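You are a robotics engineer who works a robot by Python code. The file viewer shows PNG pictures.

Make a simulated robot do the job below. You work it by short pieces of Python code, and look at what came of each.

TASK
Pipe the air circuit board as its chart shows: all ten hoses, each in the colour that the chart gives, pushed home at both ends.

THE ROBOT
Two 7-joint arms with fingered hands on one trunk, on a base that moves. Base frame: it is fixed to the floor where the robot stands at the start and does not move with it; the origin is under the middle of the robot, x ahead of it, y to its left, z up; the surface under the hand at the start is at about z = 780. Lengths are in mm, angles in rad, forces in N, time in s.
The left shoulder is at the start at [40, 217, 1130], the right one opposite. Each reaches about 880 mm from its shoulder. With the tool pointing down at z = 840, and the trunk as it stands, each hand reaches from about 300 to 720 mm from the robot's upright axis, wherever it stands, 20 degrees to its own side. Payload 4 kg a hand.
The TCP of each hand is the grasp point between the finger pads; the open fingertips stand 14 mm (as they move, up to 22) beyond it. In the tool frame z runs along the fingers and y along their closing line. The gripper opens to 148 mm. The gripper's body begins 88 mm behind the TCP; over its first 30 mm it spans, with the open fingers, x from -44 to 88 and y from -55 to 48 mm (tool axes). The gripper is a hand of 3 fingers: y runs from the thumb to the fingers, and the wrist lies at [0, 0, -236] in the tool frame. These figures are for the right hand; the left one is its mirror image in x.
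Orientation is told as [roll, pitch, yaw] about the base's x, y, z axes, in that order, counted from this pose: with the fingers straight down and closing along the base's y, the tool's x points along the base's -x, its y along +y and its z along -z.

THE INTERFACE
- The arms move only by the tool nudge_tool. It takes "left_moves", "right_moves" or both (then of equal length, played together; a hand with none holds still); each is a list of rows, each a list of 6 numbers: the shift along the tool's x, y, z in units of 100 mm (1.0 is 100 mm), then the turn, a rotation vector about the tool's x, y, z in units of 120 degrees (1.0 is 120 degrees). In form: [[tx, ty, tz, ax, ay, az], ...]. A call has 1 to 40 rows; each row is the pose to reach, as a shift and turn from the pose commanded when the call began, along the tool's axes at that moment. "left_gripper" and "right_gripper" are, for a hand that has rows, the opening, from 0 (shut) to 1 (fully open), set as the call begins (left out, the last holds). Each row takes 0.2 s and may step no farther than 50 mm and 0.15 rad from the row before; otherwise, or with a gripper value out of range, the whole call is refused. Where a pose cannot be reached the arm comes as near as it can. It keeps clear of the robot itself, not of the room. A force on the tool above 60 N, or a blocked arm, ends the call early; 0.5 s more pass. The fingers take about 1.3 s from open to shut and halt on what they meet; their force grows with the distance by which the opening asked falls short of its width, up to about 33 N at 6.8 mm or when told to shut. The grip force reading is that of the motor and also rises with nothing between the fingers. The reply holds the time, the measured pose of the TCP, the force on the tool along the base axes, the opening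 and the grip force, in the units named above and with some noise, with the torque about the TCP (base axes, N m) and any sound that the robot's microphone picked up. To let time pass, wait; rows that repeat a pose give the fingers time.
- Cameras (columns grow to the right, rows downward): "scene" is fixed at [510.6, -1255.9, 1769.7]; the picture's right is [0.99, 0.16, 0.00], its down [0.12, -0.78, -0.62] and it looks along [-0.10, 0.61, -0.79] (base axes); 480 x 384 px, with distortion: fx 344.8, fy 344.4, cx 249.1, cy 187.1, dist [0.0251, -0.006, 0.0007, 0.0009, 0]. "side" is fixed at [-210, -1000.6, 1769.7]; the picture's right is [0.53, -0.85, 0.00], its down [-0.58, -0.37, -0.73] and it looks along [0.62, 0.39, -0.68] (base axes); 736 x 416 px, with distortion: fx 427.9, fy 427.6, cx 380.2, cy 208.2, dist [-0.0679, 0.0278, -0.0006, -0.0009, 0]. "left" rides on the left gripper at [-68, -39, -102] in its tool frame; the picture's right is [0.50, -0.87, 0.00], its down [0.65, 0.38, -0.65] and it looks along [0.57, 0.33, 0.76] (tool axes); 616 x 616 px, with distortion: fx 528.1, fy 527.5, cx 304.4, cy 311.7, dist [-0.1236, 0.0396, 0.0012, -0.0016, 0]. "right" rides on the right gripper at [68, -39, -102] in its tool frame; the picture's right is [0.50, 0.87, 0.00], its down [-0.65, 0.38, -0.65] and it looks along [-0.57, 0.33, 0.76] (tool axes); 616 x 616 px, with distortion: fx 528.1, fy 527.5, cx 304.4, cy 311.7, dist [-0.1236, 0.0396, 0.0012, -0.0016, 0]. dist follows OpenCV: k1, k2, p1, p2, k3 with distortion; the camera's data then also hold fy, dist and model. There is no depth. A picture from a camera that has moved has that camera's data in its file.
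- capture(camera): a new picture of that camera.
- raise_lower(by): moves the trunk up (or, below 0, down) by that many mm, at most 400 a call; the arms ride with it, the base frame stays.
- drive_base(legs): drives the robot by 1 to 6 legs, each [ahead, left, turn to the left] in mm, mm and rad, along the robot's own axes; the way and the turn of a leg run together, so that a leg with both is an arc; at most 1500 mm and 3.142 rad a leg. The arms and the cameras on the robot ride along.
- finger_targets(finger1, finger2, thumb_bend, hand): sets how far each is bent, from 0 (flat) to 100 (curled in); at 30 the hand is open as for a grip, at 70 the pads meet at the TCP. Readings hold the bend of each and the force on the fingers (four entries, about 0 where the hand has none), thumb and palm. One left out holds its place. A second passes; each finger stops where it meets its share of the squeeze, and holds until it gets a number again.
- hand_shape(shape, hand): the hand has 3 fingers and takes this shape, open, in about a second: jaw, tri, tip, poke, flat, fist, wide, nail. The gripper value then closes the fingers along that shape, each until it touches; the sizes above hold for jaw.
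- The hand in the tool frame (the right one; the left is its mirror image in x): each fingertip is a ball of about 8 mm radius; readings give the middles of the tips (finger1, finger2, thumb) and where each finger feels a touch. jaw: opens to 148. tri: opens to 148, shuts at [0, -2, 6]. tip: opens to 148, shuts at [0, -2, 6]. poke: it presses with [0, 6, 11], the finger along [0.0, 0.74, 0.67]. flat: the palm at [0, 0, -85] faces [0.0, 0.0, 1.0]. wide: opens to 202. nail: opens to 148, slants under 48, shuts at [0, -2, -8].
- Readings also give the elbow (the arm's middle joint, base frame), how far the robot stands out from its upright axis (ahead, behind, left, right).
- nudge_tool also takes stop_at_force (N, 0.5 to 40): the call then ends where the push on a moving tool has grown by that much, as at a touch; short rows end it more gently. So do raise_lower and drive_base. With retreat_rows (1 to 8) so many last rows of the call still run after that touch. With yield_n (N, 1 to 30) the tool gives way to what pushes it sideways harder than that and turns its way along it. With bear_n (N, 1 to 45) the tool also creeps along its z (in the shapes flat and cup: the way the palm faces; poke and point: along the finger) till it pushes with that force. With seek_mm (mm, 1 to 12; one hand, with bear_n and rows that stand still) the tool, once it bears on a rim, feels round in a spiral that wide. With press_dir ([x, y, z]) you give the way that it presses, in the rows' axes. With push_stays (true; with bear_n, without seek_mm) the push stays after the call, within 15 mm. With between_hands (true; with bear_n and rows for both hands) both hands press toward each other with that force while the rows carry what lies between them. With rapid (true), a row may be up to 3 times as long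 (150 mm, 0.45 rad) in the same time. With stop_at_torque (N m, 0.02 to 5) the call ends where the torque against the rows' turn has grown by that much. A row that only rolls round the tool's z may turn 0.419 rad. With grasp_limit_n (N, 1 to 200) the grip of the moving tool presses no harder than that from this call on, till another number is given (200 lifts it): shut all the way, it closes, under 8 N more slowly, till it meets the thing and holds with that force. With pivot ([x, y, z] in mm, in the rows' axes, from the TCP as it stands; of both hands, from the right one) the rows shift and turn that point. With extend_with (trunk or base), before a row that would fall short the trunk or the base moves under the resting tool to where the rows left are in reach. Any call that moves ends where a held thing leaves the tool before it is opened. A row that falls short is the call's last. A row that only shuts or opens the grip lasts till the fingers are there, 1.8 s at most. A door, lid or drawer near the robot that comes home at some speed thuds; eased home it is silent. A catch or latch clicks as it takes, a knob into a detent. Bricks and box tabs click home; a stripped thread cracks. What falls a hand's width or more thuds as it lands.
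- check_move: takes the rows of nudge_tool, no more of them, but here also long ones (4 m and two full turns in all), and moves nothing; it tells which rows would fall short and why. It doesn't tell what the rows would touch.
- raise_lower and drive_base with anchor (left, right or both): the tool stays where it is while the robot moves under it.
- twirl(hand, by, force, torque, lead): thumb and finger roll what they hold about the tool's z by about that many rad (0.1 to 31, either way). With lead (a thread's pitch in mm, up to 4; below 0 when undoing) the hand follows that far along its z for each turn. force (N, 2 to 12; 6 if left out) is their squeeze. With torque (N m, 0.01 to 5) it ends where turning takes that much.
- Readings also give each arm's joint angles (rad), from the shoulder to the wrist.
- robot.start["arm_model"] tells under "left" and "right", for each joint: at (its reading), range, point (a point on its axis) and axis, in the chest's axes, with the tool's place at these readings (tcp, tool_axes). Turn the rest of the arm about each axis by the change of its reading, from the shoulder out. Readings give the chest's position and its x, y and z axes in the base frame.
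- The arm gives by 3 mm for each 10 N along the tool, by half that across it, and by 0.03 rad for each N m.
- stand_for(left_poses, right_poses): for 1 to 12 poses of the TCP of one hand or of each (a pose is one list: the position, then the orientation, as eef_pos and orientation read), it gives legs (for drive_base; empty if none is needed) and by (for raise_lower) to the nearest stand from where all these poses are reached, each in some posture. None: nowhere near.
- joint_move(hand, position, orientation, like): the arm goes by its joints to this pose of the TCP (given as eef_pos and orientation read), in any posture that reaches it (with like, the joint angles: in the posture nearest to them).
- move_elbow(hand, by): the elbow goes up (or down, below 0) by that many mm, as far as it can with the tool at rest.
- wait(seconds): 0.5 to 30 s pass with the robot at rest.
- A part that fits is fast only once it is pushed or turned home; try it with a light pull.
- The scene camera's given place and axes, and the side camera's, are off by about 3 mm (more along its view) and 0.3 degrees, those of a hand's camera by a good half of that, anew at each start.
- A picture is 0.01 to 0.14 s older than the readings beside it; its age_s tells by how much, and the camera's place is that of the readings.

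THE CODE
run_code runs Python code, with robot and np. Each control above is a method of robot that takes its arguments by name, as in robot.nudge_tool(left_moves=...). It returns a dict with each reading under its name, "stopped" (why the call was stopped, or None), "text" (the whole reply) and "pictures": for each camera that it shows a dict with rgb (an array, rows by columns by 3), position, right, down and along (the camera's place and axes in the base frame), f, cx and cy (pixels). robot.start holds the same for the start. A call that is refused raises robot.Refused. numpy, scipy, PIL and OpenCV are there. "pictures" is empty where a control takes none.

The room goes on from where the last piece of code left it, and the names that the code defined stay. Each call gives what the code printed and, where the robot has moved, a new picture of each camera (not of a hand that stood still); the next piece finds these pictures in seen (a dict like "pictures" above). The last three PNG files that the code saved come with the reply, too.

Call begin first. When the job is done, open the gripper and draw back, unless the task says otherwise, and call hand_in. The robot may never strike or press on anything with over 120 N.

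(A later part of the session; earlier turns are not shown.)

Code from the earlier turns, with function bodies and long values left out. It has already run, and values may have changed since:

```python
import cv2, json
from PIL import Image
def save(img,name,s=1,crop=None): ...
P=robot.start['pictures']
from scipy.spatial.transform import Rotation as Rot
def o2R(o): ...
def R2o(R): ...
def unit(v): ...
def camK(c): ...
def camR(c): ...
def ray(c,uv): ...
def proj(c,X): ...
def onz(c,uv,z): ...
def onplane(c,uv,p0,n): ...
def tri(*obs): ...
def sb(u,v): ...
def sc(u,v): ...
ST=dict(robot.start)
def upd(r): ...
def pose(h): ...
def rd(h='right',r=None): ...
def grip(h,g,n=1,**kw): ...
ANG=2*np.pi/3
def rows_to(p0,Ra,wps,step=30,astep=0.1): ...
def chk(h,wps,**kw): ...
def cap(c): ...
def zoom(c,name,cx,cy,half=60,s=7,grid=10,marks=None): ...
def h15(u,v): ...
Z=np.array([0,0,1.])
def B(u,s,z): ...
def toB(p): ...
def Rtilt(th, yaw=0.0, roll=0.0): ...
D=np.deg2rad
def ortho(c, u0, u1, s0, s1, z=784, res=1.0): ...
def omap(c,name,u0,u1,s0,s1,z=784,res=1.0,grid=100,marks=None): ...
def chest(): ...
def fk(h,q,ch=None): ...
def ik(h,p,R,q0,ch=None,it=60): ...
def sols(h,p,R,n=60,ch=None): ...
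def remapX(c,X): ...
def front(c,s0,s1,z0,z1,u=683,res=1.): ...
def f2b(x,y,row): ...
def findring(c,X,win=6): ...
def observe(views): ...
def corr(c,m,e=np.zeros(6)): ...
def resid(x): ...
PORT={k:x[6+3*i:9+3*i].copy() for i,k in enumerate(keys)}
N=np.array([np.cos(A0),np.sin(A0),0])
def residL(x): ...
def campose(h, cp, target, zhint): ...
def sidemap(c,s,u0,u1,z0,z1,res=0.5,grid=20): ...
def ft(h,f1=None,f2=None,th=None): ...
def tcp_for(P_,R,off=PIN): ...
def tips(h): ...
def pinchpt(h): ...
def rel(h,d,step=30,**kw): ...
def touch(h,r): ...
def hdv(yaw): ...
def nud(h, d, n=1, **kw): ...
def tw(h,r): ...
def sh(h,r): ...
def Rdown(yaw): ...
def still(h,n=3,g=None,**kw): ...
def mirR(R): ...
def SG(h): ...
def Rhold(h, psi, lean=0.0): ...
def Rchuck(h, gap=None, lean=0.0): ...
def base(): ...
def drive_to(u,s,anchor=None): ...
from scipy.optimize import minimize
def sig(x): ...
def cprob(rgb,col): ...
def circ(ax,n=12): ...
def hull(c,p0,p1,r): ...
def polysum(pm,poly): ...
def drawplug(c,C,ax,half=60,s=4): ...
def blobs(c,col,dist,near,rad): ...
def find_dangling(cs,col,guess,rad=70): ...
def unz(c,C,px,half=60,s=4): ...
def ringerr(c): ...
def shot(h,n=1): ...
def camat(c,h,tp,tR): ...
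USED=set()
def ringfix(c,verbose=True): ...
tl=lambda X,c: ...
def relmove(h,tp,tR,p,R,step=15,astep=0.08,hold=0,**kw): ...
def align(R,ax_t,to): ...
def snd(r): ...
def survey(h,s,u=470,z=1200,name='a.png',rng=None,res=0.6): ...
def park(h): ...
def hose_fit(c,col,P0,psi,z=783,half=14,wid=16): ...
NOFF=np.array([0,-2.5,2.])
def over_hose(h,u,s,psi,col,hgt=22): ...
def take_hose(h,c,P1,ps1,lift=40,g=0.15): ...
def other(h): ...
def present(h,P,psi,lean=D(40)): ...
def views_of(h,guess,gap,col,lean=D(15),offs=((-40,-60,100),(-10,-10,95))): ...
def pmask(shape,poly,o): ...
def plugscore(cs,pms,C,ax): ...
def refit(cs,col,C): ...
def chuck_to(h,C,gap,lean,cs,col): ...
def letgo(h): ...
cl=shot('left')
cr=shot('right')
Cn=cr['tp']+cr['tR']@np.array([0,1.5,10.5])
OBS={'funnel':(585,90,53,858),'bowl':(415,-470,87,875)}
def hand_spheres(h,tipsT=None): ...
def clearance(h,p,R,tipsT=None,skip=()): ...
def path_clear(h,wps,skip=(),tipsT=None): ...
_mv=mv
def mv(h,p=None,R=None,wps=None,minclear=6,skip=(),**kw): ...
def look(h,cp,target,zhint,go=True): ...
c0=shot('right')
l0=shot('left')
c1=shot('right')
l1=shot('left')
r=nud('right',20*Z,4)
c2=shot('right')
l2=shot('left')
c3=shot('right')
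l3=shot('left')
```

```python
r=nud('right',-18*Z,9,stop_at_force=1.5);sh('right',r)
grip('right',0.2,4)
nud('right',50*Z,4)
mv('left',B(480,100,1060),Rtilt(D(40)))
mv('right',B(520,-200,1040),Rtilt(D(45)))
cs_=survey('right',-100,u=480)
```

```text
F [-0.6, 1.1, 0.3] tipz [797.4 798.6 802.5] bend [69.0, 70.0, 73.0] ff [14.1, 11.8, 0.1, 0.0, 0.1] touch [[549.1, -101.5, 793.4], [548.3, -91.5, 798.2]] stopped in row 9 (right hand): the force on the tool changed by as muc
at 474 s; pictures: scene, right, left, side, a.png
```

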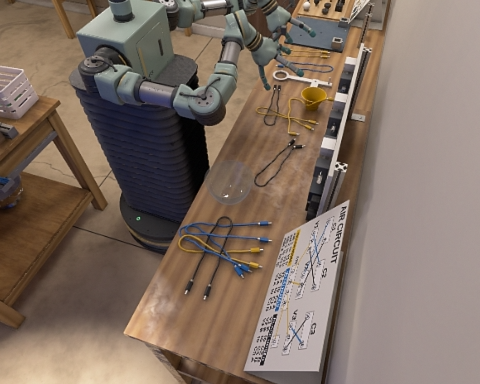

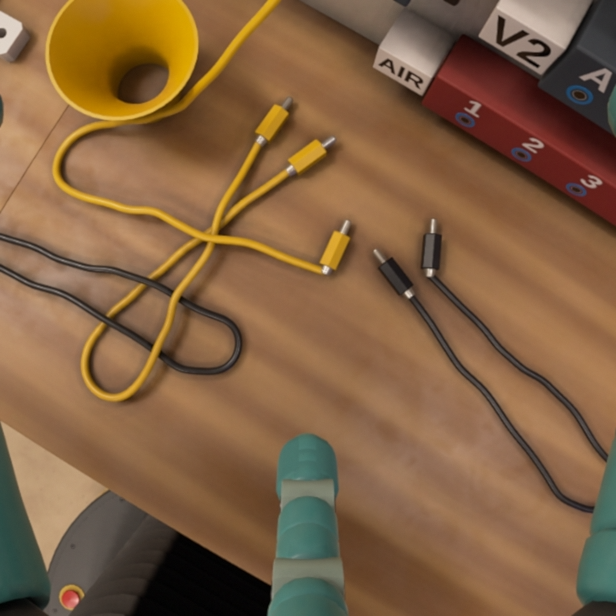

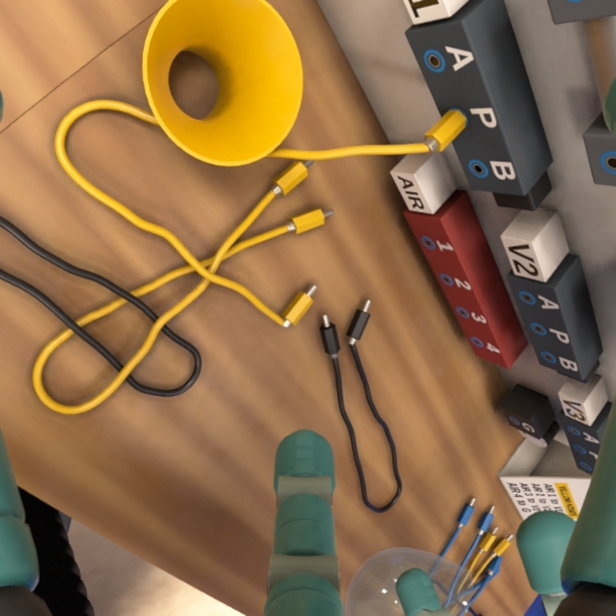

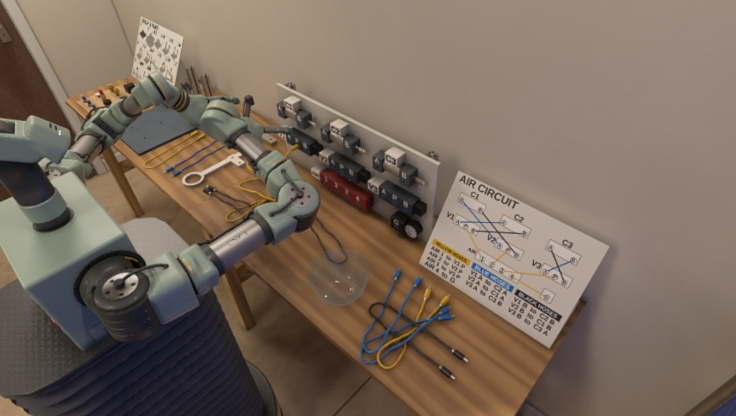

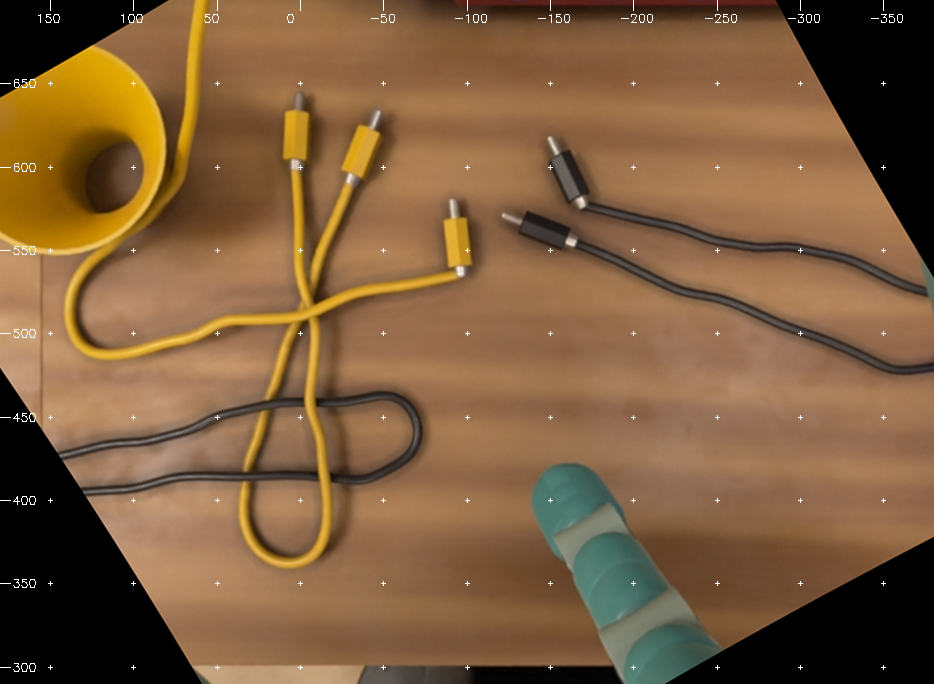

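```python
a=np.hstack([cv2.resize(k['scene']['rgb'][75:125,290:340],None,fx=6,fy=6,interpolation=cv2.INTER_CUBIC) for k in (P,seen)])
Image.fromarray(a).save('b.png')
def clearance(h,p,R,tipsT=None,skip=()):
    S_=hand_spheres(h,tipsT);X=toB(S_[:,:3]@R.T+p);r=S_[:,3];out={}
    out['table']=np.min(np.where(X[:,0]>298-r,X[:,2]-r-780,999))
    inb=(X[:,1]>-570-r)&(X[:,1]<135+r)&(X[:,2]<1115+r)
    out['board']=np.min(np.where(inb,684-X[:,0]-r,999))
    out['chart']=np.min(np.where((X[:,1]<-540+r)&(X[:,2]<1080+r),645+(X[:,2]-780)*0.45-X[:,0]-r*1.1,999))
    for k,(u,s,prof) in OBS.items():
        rr_=np.hypot(X[:,0]-u,X[:,1]-s)
        zz=np.linspace(prof[0][0],prof[-1][0],25);rad=np.interp(zz,*np.array(prof).T)
        out[k]=np.min(np.hypot(np.maximum(rr_[:,None]-rad,0),X[:,2:3]-zz)-r[:,None])
    if USED:
        Pq=np.array([toB(PORT[k])-[d,0,0] for k in USED for d in (10,26)])
        out['plugs']=np.min(np.linalg.norm(X[:,None]-Pq[None],axis=2)-r[:,None]-8)
    o=other(h);po,Ro=pose(o);So=hand_spheres(o);Xo=toB(So[:,:3]@Ro.T+po)
    out['hand']=np.min(np.linalg.norm(X[:,None]-Xo[None],axis=2)-r[:,None]-So[None,:,3])
    for k in skip: out.pop(k,None)
    k=min(out,key=out.get);return k,round(float(out[k]),1)
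OBS={'funnel':(587,102,[(780,26),(805,27),(862,56)]),'bowl':(415,-470,[(780,40),(810,66),(845,80),(876,88)])}
NT=lambda h:np.array([[19*SG(h),11,-8],[-19*SG(h),11,-8],[0,-22,-8]])
Rg=Rhold('left',D(-75));print(clearance('left',tcp_for(B(503,52,780),Rg,NOFF),Rg,NT('left'),skip=('table','hand')))
park('right')
c,P1,ps1,q=over_hose('left',503,52,D(-75),'y')
```

```text
('funnel', -1.5)
Traceback (most recent call last):
  File "code63", line 25, in <module>
    c,P1,ps1,q=over_hose('left',503,52,D(-75),'y')
               ~~~~~~~~~^^^^^^^^^^^^^^^^^^^^^^^^^^
  File "code51", line 28, in over_hose
    mv(h,tcp_for(Pg+hgt*Z,Rg,NOFF),Rg,step=20,hold=2)
    ~~^^^^^^^^^^^^^^^^^^^^^^^^^^^^^^^^^^^^^^^^^^^^^^^
  File "code60", line 42, in mv
    assert w[1]>=minclear,('too close',h,w)
           ^^^^^^^^^^^^^^
AssertionError: ('too close', 'left', ('funnel', -9.2))
at 485 s; pictures: scene, right, left, side, b.png
```

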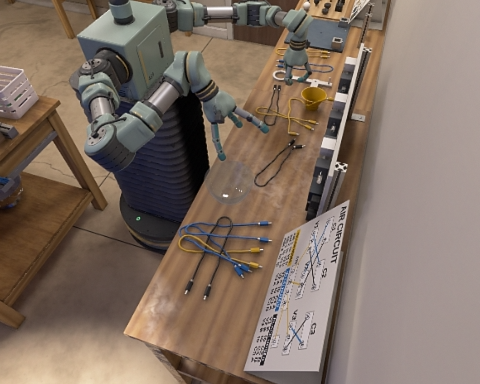

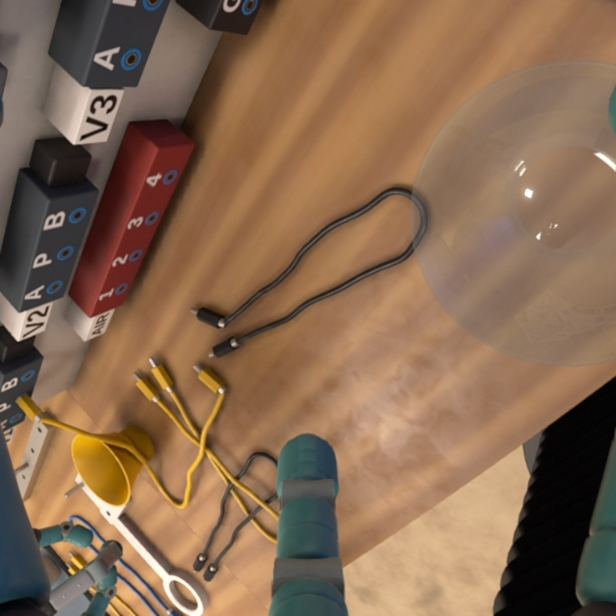

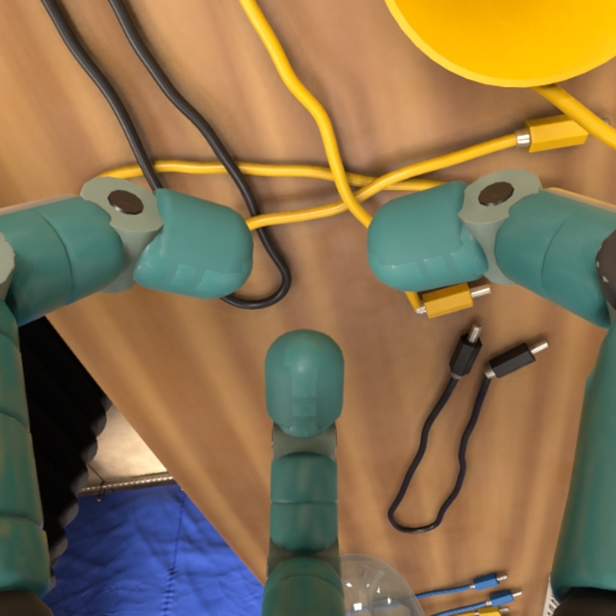

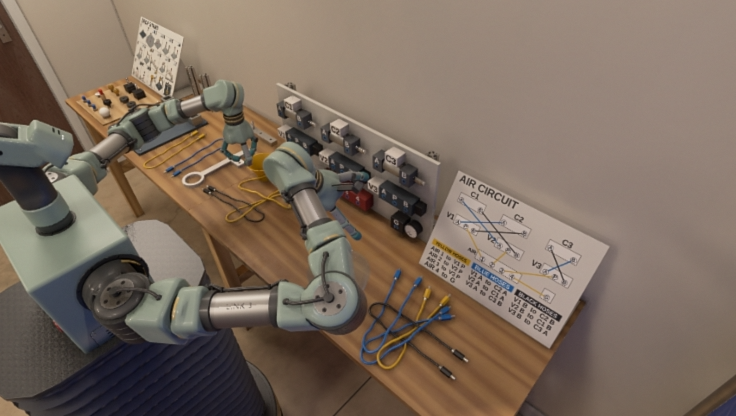

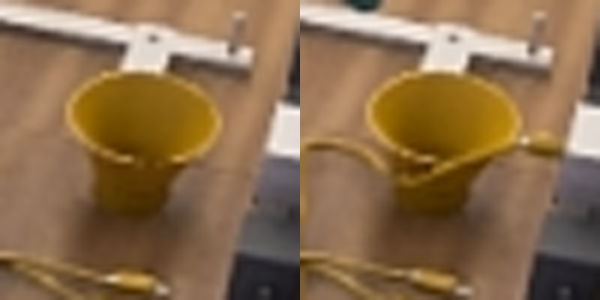

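```python
def over_hose(h,u,s,psi,col,hgt=22,zh=783,via=150):
    Pg=B(u,s,780);Rg=Rhold(h,psi)
    w=[(tcp_for(Pg+via*Z,Rg,NOFF),Rg)]
    t=chk(h,w+[(tcp_for(Pg,Rg,NOFF),Rg)]).split('\n')[0]
    assert 'every row' in t,t
    mv(h,wps=w)
    if ST[h+'_shape']!='nail': upd(robot.hand_shape(shape='nail',hand=h))
    grip(h,0.2)
    cc=clearance(h,tcp_for(Pg,Rg,NOFF),Rg,skip=('table',));assert cc[1]>4,cc
    mv(h,tcp_for(Pg+hgt*Z,Rg,NOFF),Rg,step=20,hold=2,minclear=4)
    c=shot(h);P1,ps1,q=hose_fit(c,col,Pg,psi,z=zh)
    print('hose',toB(P1).round(1),round(np.rad2deg(ps1)),'q',round(q,2))
    b=toB(P1);omap(c,'a.png',b[0]-50,b[0]+50,b[1]-50,b[1]+50,z=zh,res=0.35,grid=20,marks=[b,toB(P1+15*hdv(ps1)[0])])
    return c,P1,ps1,q
c,P1,ps1,q=over_hose('left',527,-50,D(-80),'y',zh=787)
if q>0.5:
    take_hose('left',c,P1,ps1,lift=48)
    mv('left',B(480,-150,850),Rhold('left',D(-100)),step=12)
    upd(robot.wait(seconds=0.5))
```

```text
hose [523.1 -50.7 780. ] -77 q 0.76
down z 779.2 F [-0.7, 0.3, 1.7] stopped in row 8 (left hand): the force 
shut w 4.5 [74.0, 73.0, 62.0] 5.0
lifted w 4.5 [74.0, 73.0, 62.0] None
at 499 s; pictures: scene, left, side, a.png
```

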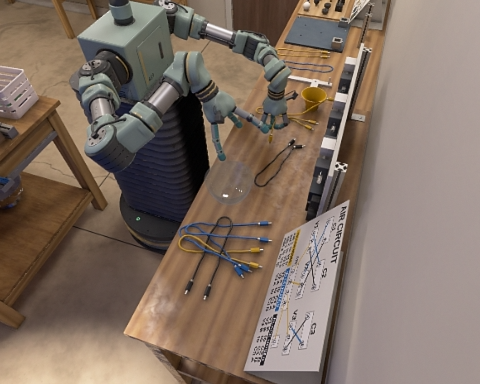

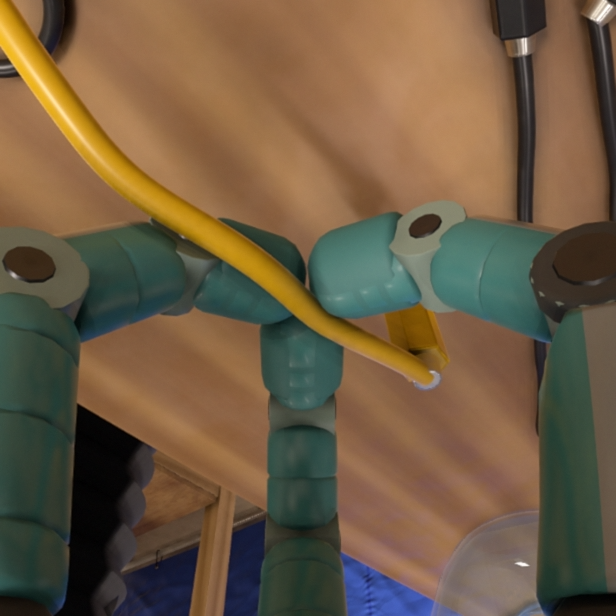

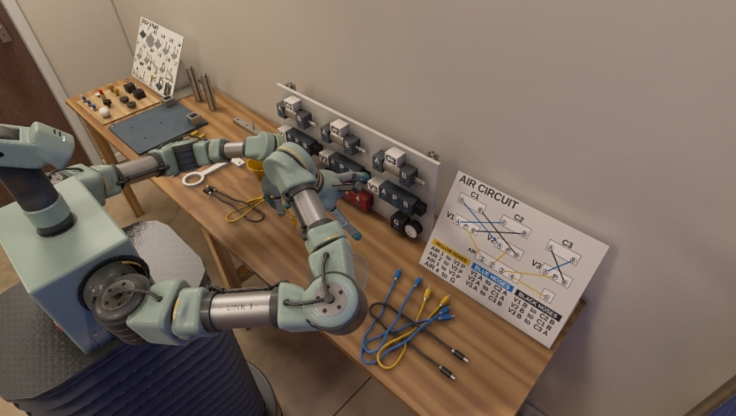

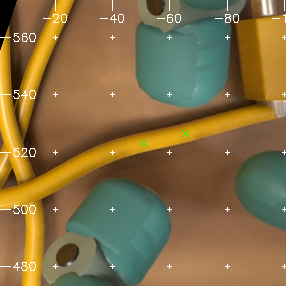

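```python
mv('left',B(465,-235,830),Rhold('left',D(-95)),step=12)
mv('left',B(465,-225,792),step=6,minclear=4)
grip('left',0.3,4)
mv('left',B(470,-130,900),Rhold('left',D(-90)),step=15,minclear=3)
grip('left',1.0,5)
cl=shot('left');cr=shot('right')
Image.fromarray(np.hstack([omap(c,None,400,620,-330,-20,z=783,res=0.55,grid=50) for c in (cl,cr)])).save('a.png')
```

```text
at 510 s; pictures: scene, left, side, a.png
```

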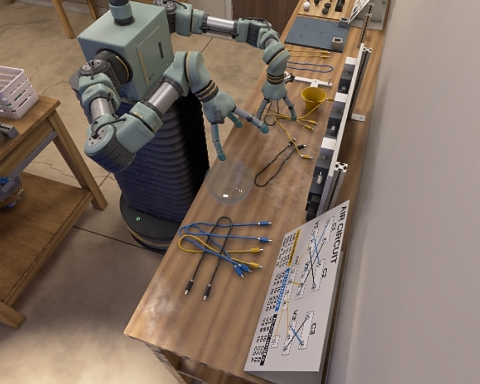

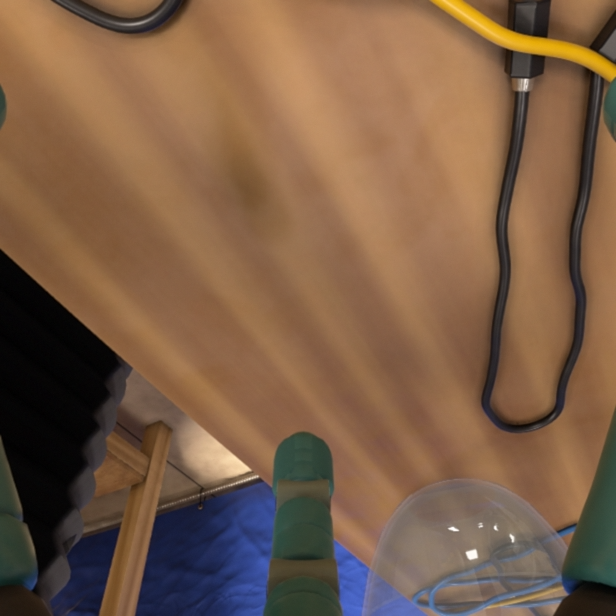

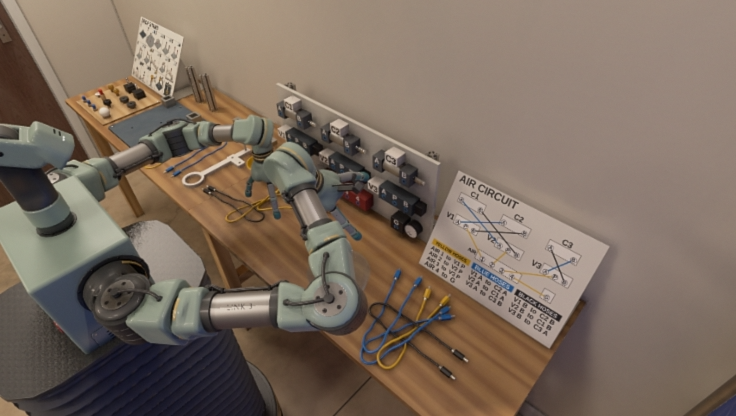

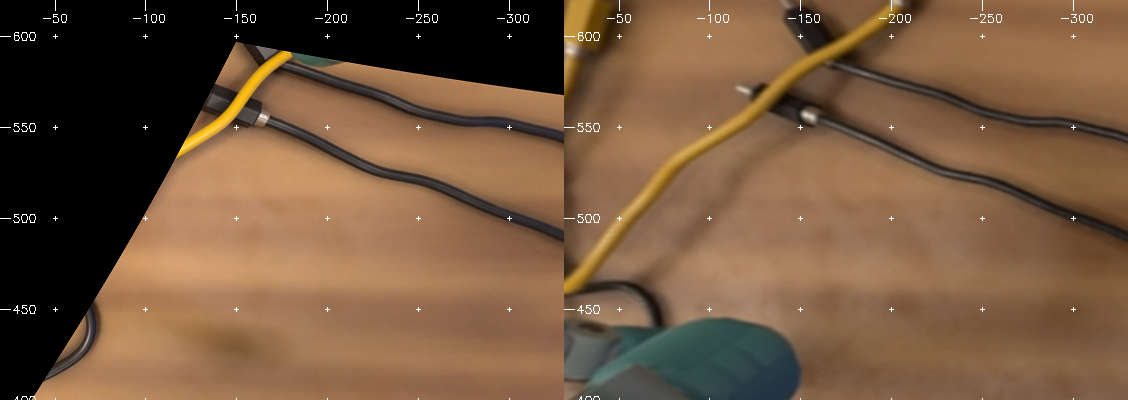

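```python
from scipy.ndimage import map_coordinates
def hose3d(cs,col,P0,psi,zr=(783,830),wid=22,half=14):
    hd,lat=hdv(psi);P0=np.array([P0[0],P0[1],0.]);maps=[]
    for c in cs:
        rpx=3*528/np.linalg.norm(P0+790*Z-c['position']);pm=cprob(c['rgb'],col).astype(np.float32)
        pm=cv2.morphologyEx(pm,cv2.MORPH_CLOSE,np.ones((5,5),np.uint8))
        maps.append(cv2.GaussianBlur(pm,(0,0),rpx*0.6)-0.8*cv2.GaussianBlur(pm,(0,0),rpx*2.0))
    a=np.linspace(-half,half,7)
    def sc(Q):
        Q=np.atleast_2d(Q)
        X=P0+(Q[:,0,None]+Q[:,2,None]*a)[...,None]*lat+(Q[:,1,None]+Q[:,3,None]*a)[...,None]*Z+a[None,:,None]*hd
        v=[]
        for c,m in zip(cs,maps):
            uv=proj(c,X.reshape(-1,3)).reshape(-1,2);v.append(map_coordinates(m,[uv[:,1],uv[:,0]],order=1).reshape(len(Q),-1).mean(1))
        v=np.array(v);return (v.mean(0)+v.min(0))/2-0.002*np.abs(Q[:,0])
    G=np.array(np.meshgrid(np.arange(-wid,wid+.1,1.5),np.arange(zr[0],zr[1],2.5),np.arange(-.45,.46,.15),[-.2,0,.2])).reshape(4,-1).T
    q0=G[sc(G).argmax()]
    o=minimize(lambda q:-sc(q)[0]+0.02*q[3]**2,q0,method='Nelder-Mead',options=dict(initial_simplex=np.vstack([q0,q0+np.diag([1,2,.1,.1])])));q=o.x
    return P0+q[0]*lat+q[1]*Z,psi+np.arctan(q[2]),np.arctan(q[3]),-o.fun
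def mark(c,pts,half=70,s=2.5):
    uv=proj(c,pts).reshape(-1,2);H,W=c['rgb'].shape[:2]
    x0=int(max(0,min(W-2*half,uv[0,0]-half)));y0=int(max(0,min(H-2*half,uv[0,1]-half)))
    im=cv2.resize(c['rgb'][y0:y0+2*half,x0:x0+2*half],None,fx=s,fy=s,interpolation=cv2.INTER_CUBIC).copy()
    for p in uv: cv2.drawMarker(im,tuple(np.round((p-[x0,y0]+.5)*s-.5).astype(int).tolist()),(0,255,0),0,9,1)
    return im
def see_hose(h,u,s,psi,col,z0=785,zr=(782,830),up=85,side=(45,-30),wid=22):
    Pg=B(u,s,z0);Rg=Rhold(h,psi);cs=[]
    t=chk(h,[(Pg+up*Z,Rg),(Pg,Rg)]).split('\n')[0];assert 'every row' in t,t
    if toB(pose(h)[0])[2]<z0+up+15 and np.linalg.norm((pose(h)[0]-Pg)[:2])>90: rel(h,(z0+up+40-toB(pose(h)[0])[2])*Z)
    hd=hdv(psi)[0]
    for k,d in enumerate(side):
        p=Pg+up*Z+Rg[:,1]*(d+25)-hd*35
        if k==0:
            mv(h,p+40*Z,Rg)
            if ST[h+'_shape']!='nail': upd(robot.hand_shape(shape='nail',hand=h))
            if ST[h+'_gripper_width']<80: grip(h,0.6)
        mv(h,p,Rg,g=0.6,hold=2);cs.append(shot(h))
    P1,ps1,pit,q=hose3d(cs,col,Pg,psi,zr,wid)
    print('hose',toB(P1).round(1),'psi',round(np.rad2deg(ps1)),'pitch',round(np.rad2deg(pit)),'q',round(q,2))
    d=hdv(ps1)[0]+Z*np.tan(pit)
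    Image.fromarray(np.hstack([mark(c,[P1,P1+14*d,P1-14*d],90,2) for c in cs])).save('a.png')
    return P1,ps1,pit,q
P1,ps1,pit,q=see_hose('left',530,-95,D(-52),'y',z0=792)
```

```text
hose [ 521.5 -101.6  792.3] psi -49 pitch -25 q 0.26
at 515 s; pictures: scene, left, side, a.png
```

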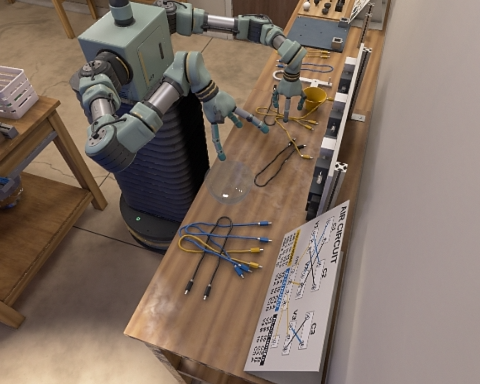

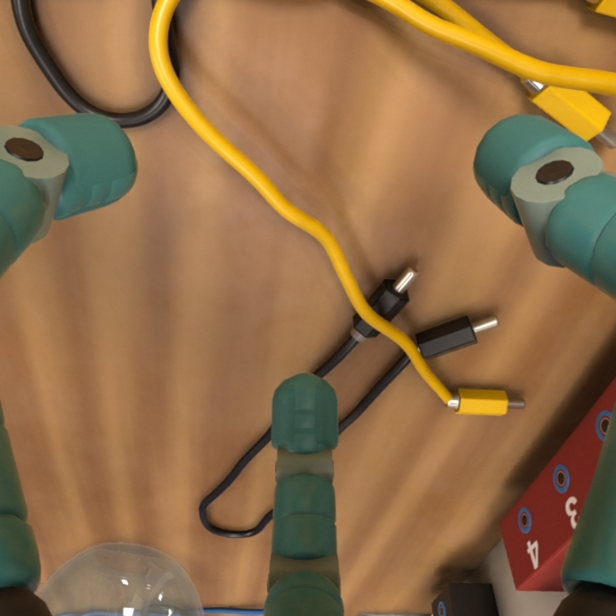

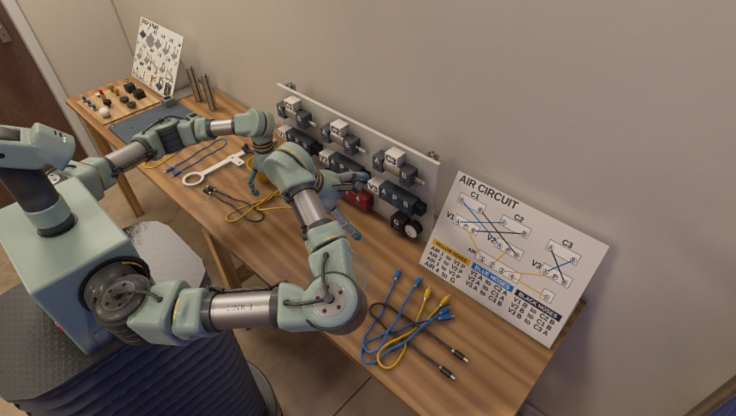

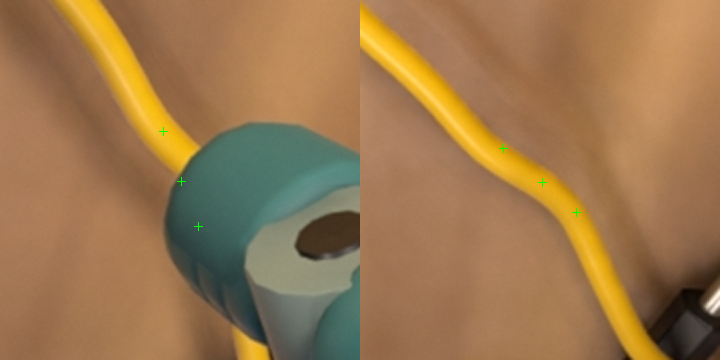

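```python
def see_hose(h,u,s,psi,col,z0=785,zr=(782,830),up=95,side=(25,-45),wid=22):
    Pg=B(u,s,z0);Rg=Rhold(h,psi);cs=[]
    t=chk(h,[(Pg+up*Z,Rg),(Pg,Rg)]).split('\n')[0];assert 'every row' in t,t
    hd=hdv(psi)[0]
    for k,d in enumerate(side):
        p=Pg+up*Z+Rg[:,1]*(d+25)-hd*35
        if k==0:
            mv(h,p+40*Z,Rg)
            if ST[h+'_shape']!='nail': upd(robot.hand_shape(shape='nail',hand=h))
            if ST[h+'_gripper_width']<140: grip(h,1.0)
        mv(h,p,Rg,hold=2);cs.append(shot(h))
    P1,ps1,pit,q=hose3d(cs,col,Pg,psi,zr,wid)
    print('hose',toB(P1).round(1),'psi',round(np.rad2deg(ps1)),'pitch',round(np.rad2deg(pit)),'q',round(q,2))
    d=hdv(ps1)[0]+Z*np.tan(pit)
    Image.fromarray(np.hstack([mark(c,[P1,P1+14*d,P1-14*d],90,2) for c in cs])).save('a.png')
    return P1,ps1,pit,q
P1,ps1,pit,q=see_hose('left',520,-98,D(-50),'y',z0=792)
```

```text
hose [520.8 -97.3 800.9] psi -40 pitch -14 q 0.54
at 519 s; pictures: scene, left, side, a.png
```

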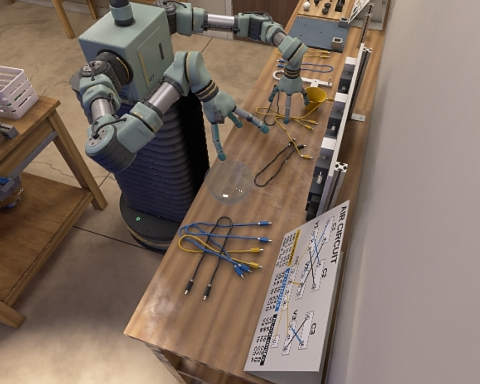

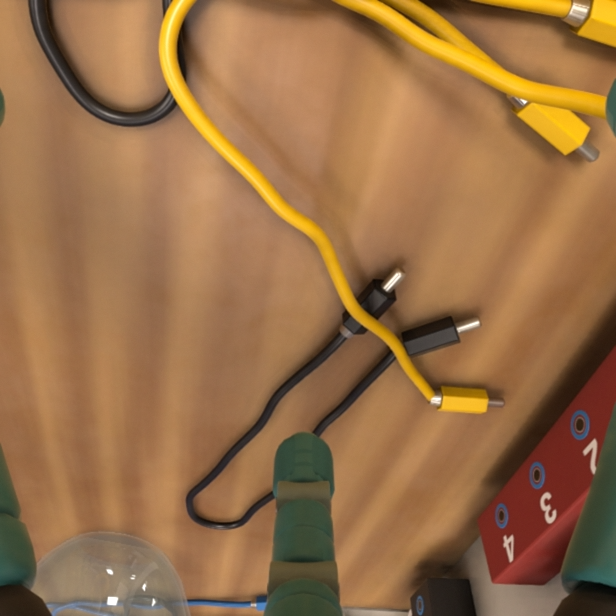

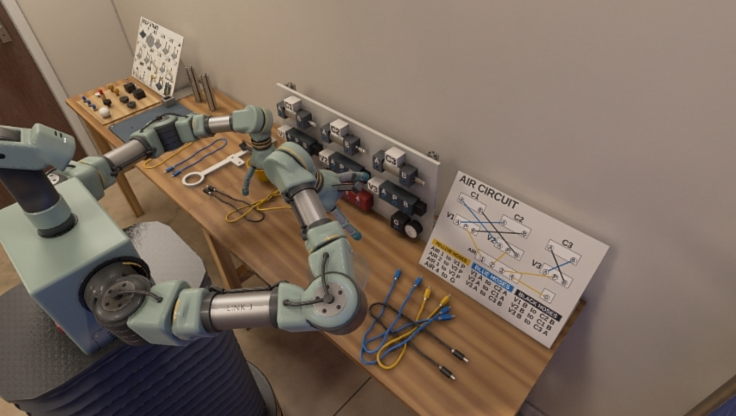

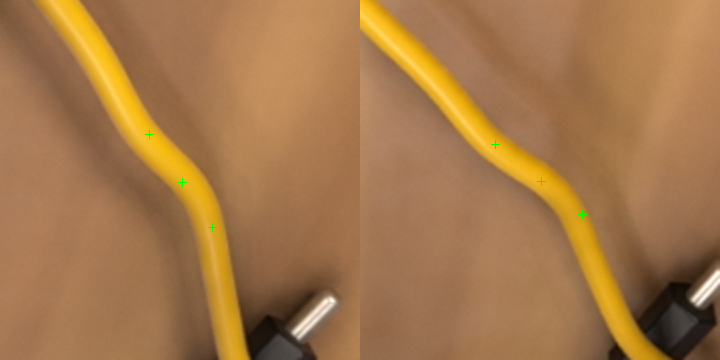

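```python
def grab_hose(h,P1,ps1,lift=48,g=0.17):
    Rg=Rhold(h,ps1);Pg=np.array([P1[0],P1[1],780.])
    air=P1[2]>787
    tgt=tcp_for(P1,Rg,np.array([0,-2.5,-6.])) if air else tcp_for(Pg+9*Z,Rg,NOFF)
    mv(h,tgt+45*Z,Rg,g=g,hold=5)
    cc=clearance(h,tgt-(0 if air else 9)*Z,Rg,skip=('table',));assert cc[1]>3,cc
    mv(h,tgt+10*Z,Rg,step=12,hold=1,skip=('table',),minclear=3)
    c=shot(h);P2,_,q=hose_fit(c,COL,P1,ps1,z=P1[2],half=8,wid=10)
    d=(P2-P1)*[1,1,0]
    if q>0.4 and np.linalg.norm(d)<6: tgt=tgt+d
    print('fine',toB(d).round(1),round(q,2))
    if air:
        r=relmove(h,c['tp'],c['tR'],tgt,Rg,step=3,stop_at_force=3);print(r['stopped'])
        r=still(h,8,g=0,grasp_limit_n=5)
    else:
        relmove(h,c['tp'],c['tR'],tgt,Rg,step=6)
        r=nud(h,-16*Z,8,stop_at_force=3);z=pose(h)[0][2]
        assert z<785,('did not reach the table',z)
        r=still(h,8,g=0,bear_n=3,grasp_limit_n=5)
    print('shut w',ST[h+'_gripper_width'],ST[h+'_bend'],'z',pose(h)[0][2])
    r=nud(h,lift*Z,max(2,int(lift/8)))
    print('lifted w',ST[h+'_gripper_width'],r['stopped'],snd(r))
COL='y'
grab_hose('left',P1,ps1)
mv('left',B(490,-110,930),step=12)
present('left',B(465,-110,950),D(-80))
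upd(robot.wait(seconds=1))
cs,C=views_of('right',B(505,-235,925),D(105),'y',offs=((25,-80,85),(-55,-10,85)))
```

```text
fine [ 0.3  0.3 -0. ] 0.84
None
shut w 2.1 [73.0, 74.0, 62.0] z 794.3
lifted w 2.1 None []
plug [ 474.4 -244.1  908.2] q 0.74
at 542 s; pictures: scene, right, left, side, a.png
```

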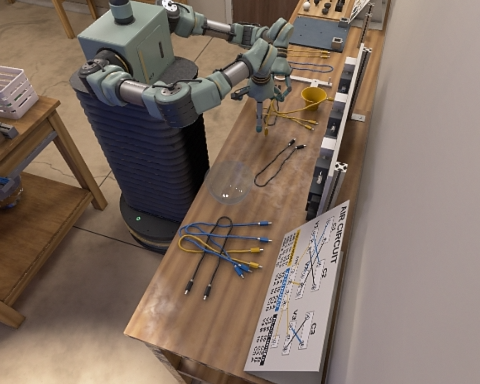

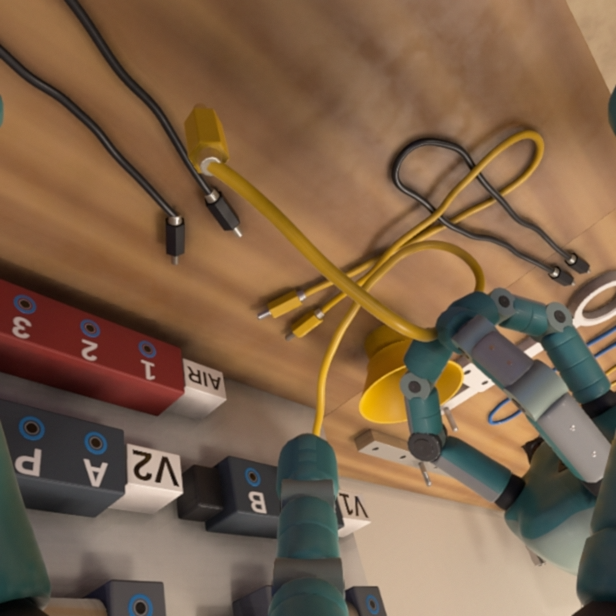

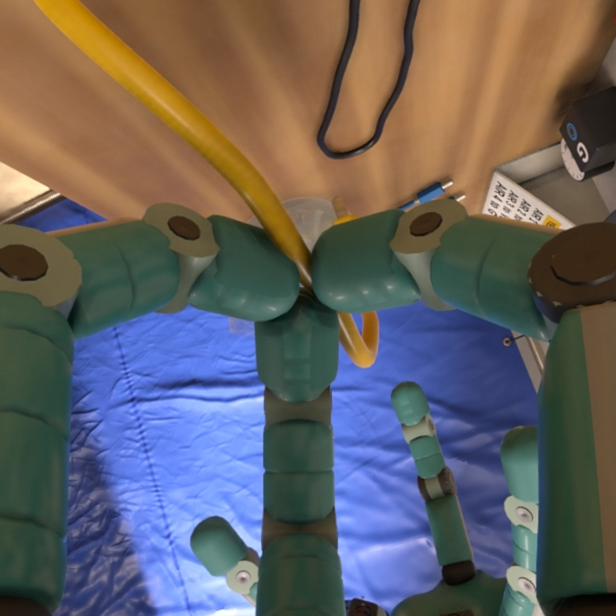

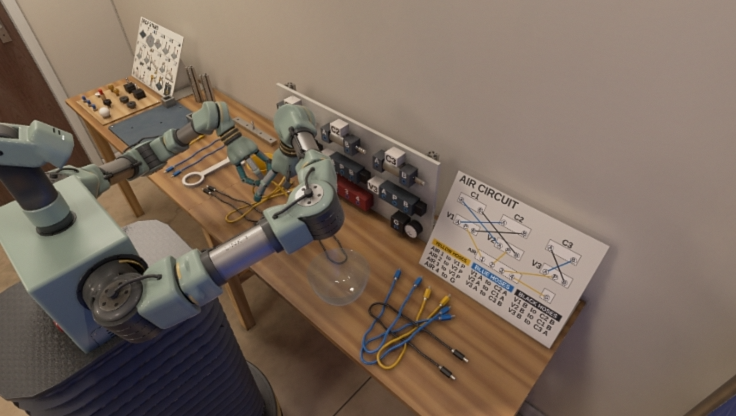

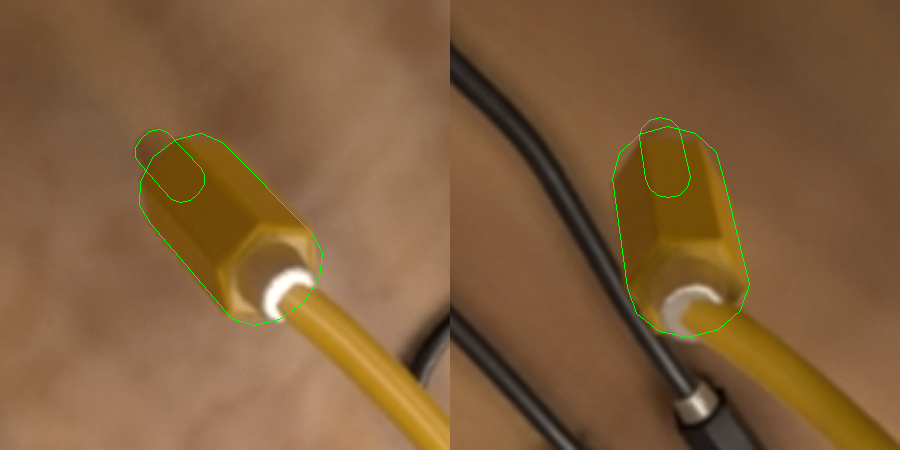

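```python
def chuck_to(h,C,gap,lean,cs,col,ctr=(0,2.5,5.5),back=3.5):
    Rk=Rchuck(h,gap,lean)
    tgt=lambda C:tcp_for(C+back*Z,Rk,np.array(ctr))
    mv(h,tgt(C)+50*Z,Rk,g=0.3,hold=3)
    mv(h,tgt(C)+8*Z,Rk,step=10,hold=1)
    c=shot(h)
    # keep the depth from the far views, take the rest from the near one
    pm=[cprob(c['rgb'],col)];d=unit(C-c['position']);e1=unit(np.cross(d,Z));e2=np.cross(d,e1)
    o=minimize(lambda x:-plugscore([c],pm,C+x[0]*e1+x[1]*e2,-Z),[0,0],method='Nelder-Mead',options=dict(initial_simplex=[[0,0],[1.5,0],[0,1.5]],xatol=0.1,fatol=1e-3))
    print('near shift',o.x.round(1),round(-o.fun,2))
    if np.linalg.norm(o.x)<4: C=C+o.x[0]*e1+o.x[1]*e2
    relmove(h,c['tp'],c['tR'],tgt(C),Rk,step=5,hold=1)
    return C
def close_chuck(h,lim=15):
    c0=shot(h)
    r=still(h,8,g=0,grasp_limit_n=lim);print(ST[h+'_finger forces'],ST[h+'_fingertips'],touch(h,r))
    c1=shot(h)
    save(np.hstack([c['rgb'][165:365,210:410] for c in (c0,c1)]),'b.png',2)
    return c1
C=chuck_to('right',C,D(95),D(20),cs,'y')
c1=close_chuck('right')
upd(robot.wait(seconds=4));c2=shot('right');print(ST['right_finger forces'])
save(np.hstack([c['rgb'][165:365,210:410] for c in (c1,c2)]),'c.png',2)
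```

```text
near shift [ 0.9 -0. ] 0.8
[15.7, 12.7, 0.0, 0.0, 8.7, 0.1] [[13.3, 8.2, 5.3], [-9.4, 3.5, 5.7], [-0.7, -8.0, 4.1]] ['right_touch: [[9.6, 6.0, 5.4], [-5.4, 4.2, 5.9], [0.7, -2.5, 4.8]]']
[17.4, 14.8, 0.0, 0.1, 4.8, 0.1]
at 553 s; pictures: scene, right, side, b.png, c.png
```

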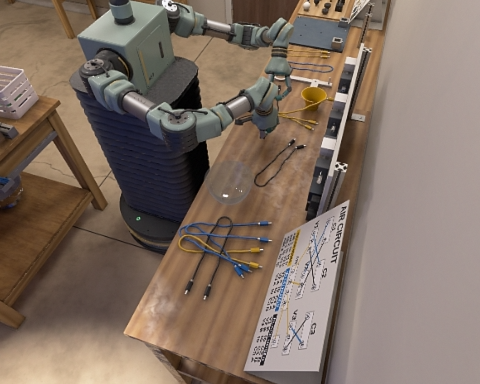

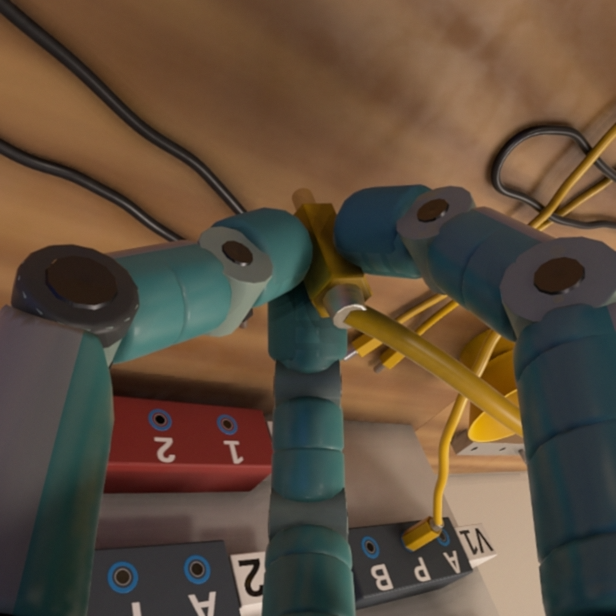

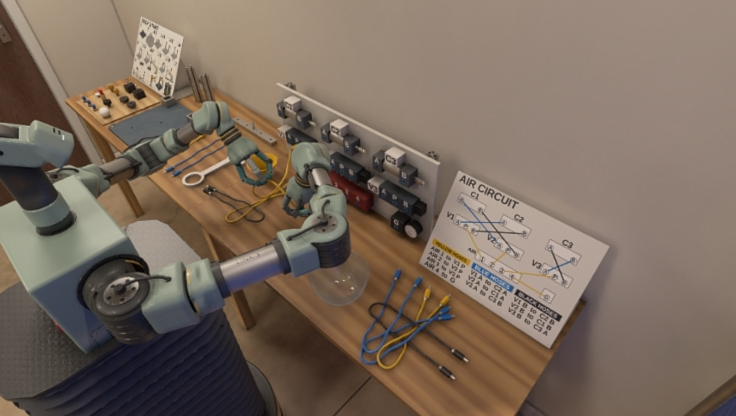

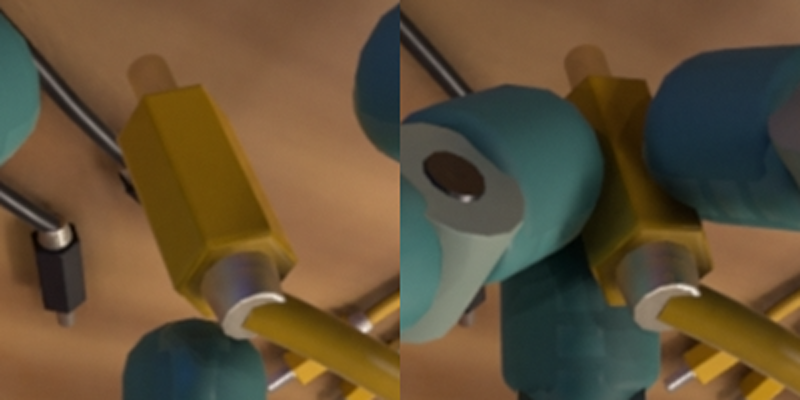

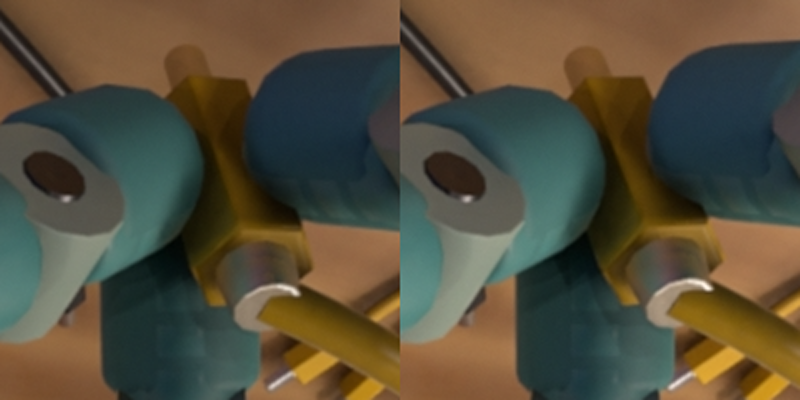

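```python
grip('right',0.25,4)
R=pose('right')[1];nud('right',R[:,1]*2.0,1)
upd(robot.wait(seconds=1.5))
c0=shot('right')
r=ft('right',66,66,65.5);print(touch('right',r))
r=ft('right',68,68,67);print(touch('right',r))
r=ft('right',70,70,68.5);print(touch('right',r))
c1=shot('right')
for i in range(3):
    r=upd(robot.wait(seconds=2));print(ST['right_finger forces'],ST['right_fingertips'],touch('right',r))
c2=shot('right')
save(np.hstack([c['rgb'][165:365,210:410] for c in (c0,c1,c2)]),'b.png',2)
```

```text
{'finger1': 66, 'finger2': 66, 'thumb_bend': 65.5} bend [66.0, 66.0, 65.0] tips [[13.6, 8.2, 5.9], [-13.4, 8.2, 5.3], [-0.3, -17.1, 6.0]] ff [0.0, 0.0, 0.0, 0.0, 0.0, 0.0] w 13.4
[]
{'finger1': 68, 'finger2': 68, 'thumb_bend': 67} bend [67.0, 67.0, 67.0] tips [[10.9, 5.7, 7.8], [-10.9, 6.1, 6.7], [0.1, -14.3, 6.7]] ff [4.6, 5.0, 0.1, 0.0, 3.7, 0.0] w 7.8
['right_touch: [[6.6, 2.8, 5.5], [-5.9, 4.0, 4.9], [-0.1, -8.2, 8.1]]']
{'finger1': 70, 'finger2': 70, 'thumb_bend': 68.5} bend [67.0, 67.0, 67.0] tips [[10.9, 5.8, 8.0], [-10.5, 5.1, 8.3], [0.5, -13.8, 6.9]] ff [5.0, 5.3, 0.0, 0.0, 2.9, 0.0] w 7.5
['right_touch: [[5.8, 1.3, 7.4], [-5.4, 2.2, 7.2], [0.1, -9.4, 8.2]]']
[6.2, 6.1, 0.0, 0.2, 4.5, 0.1] [[10.7, 7.1, 8.1], [-10.8, 7.7, 9.2], [0.0, -12.0, 5.0]] ['right_touch: [[5.8, 4.8, 7.3], [-6.0, 4.4, 8.7], [-0.3, -7.6, 6.7]]']
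[6.1, 6.0, 0.0, 0.0, 4.4, 0.0] [[10.7, 7.1, 8.1], [-10.8, 7.7, 9.2], [0.0, -12.0, 5.0]] ['right_touch: [[6.0, 3.7, 7.2], [-6.2, 3.6, 8.0], [0.3, -6.9, 6.4]]']
[6.2, 6.0, 0.0, 0.0, 4.5, 0.1] [[10.7, 7.1, 8.1], [-10.8, 7.7, 9.2], [0.0, -12.0, 5.0]] ['right_touch: [[5.9, 4.0, 7.0], [-6.3, 4.4, 8.3], [0.0, -7.0, 7.2]]']
at 566 s; pictures: scene, right, side, b.png
```

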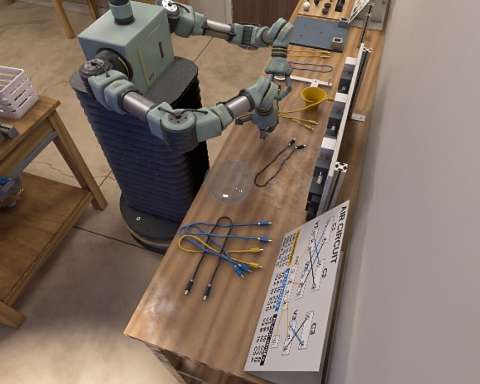

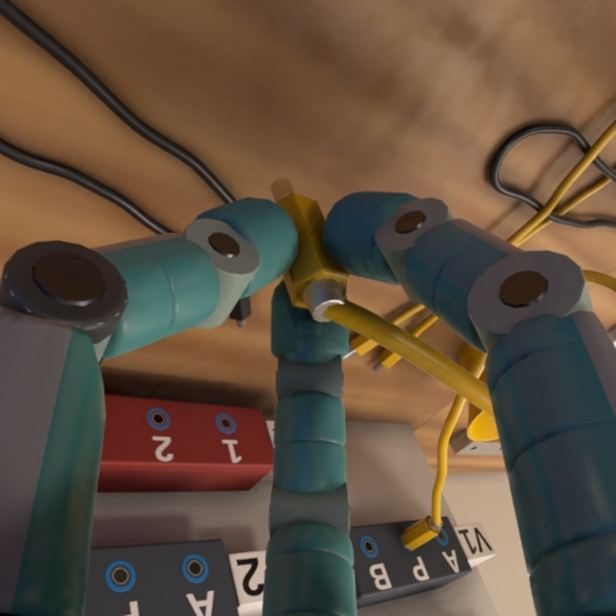

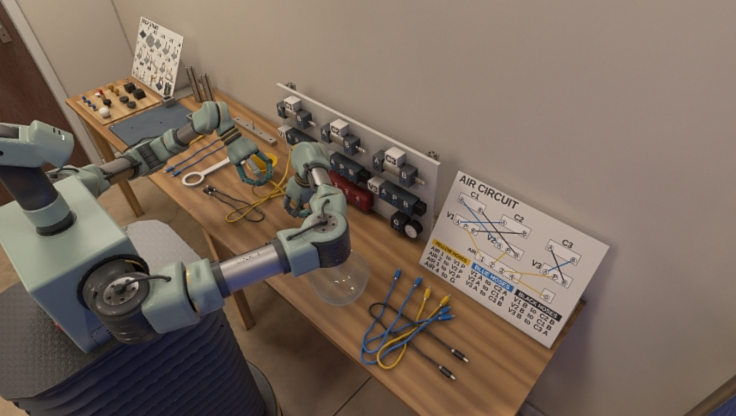

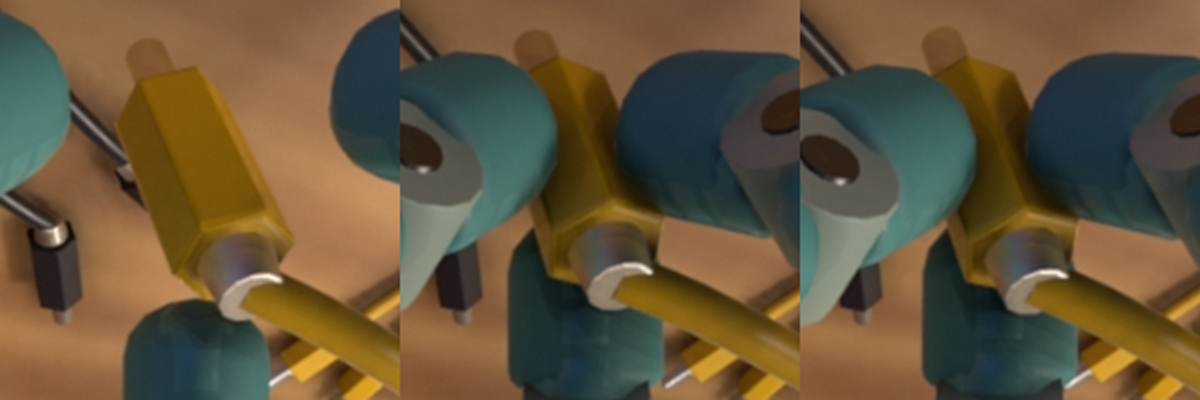

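```python
r=still('right',1,grasp_limit_n=200);print(ST['right_finger forces'],ST['right_shape'])
r=ft('right',71,71,69.5);print(touch('right',r))
c1=shot('right')
for i in range(3):
    r=upd(robot.wait(seconds=2));print(ST['right_finger forces'],ST['right_fingertips'],touch('right',r))
c2=shot('right')
save(np.hstack([c['rgb'][165:365,210:410] for c in (c1,c2)]),'b.png',2)
```

```text
[5.8, 5.9, 0.0, 0.0, 4.4, 0.0] fingers
{'finger1': 71, 'finger2': 71, 'thumb_bend': 69.5} bend [67.0, 66.0, 69.0] tips [[9.9, 7.5, 6.6], [-12.1, 7.5, 7.5], [0.0, -10.0, 6.1]] ff [7.1, 5.7, 0.0, 0.0, 8.8, 0.0] w 5.7
['right_touch: [[6.2, 5.0, 5.9], [-7.6, 4.4, 7.2], [-0.4, -5.5, 6.6]]']
[7.1, 5.8, 0.1, 0.0, 8.8, 0.0] [[9.9, 7.5, 6.6], [-12.1, 7.5, 7.5], [0.0, -10.0, 6.1]] ['right_touch: [[5.8, 4.8, 6.4], [-7.2, 5.0, 7.0], [-0.2, -5.2, 7.2]]']
[7.2, 5.8, 0.0, 0.0, 8.8, 0.0] [[9.9, 7.5, 6.6], [-12.1, 7.5, 7.5], [0.0, -10.0, 6.1]] ['right_touch: [[5.5, 5.3, 5.7], [-6.6, 4.8, 6.7], [-0.2, -5.6, 6.9]]']
[7.2, 5.8, 0.1, 0.1, 8.8, 0.1] [[9.9, 7.5, 6.6], [-12.1, 7.5, 7.5], [0.0, -10.0, 6.1]] ['right_touch: [[5.9, 4.6, 5.4], [-7.6, 4.4, 7.1], [-0.3, -4.7, 6.8]]']
at 574 s; pictures: scene, side, b.png
```

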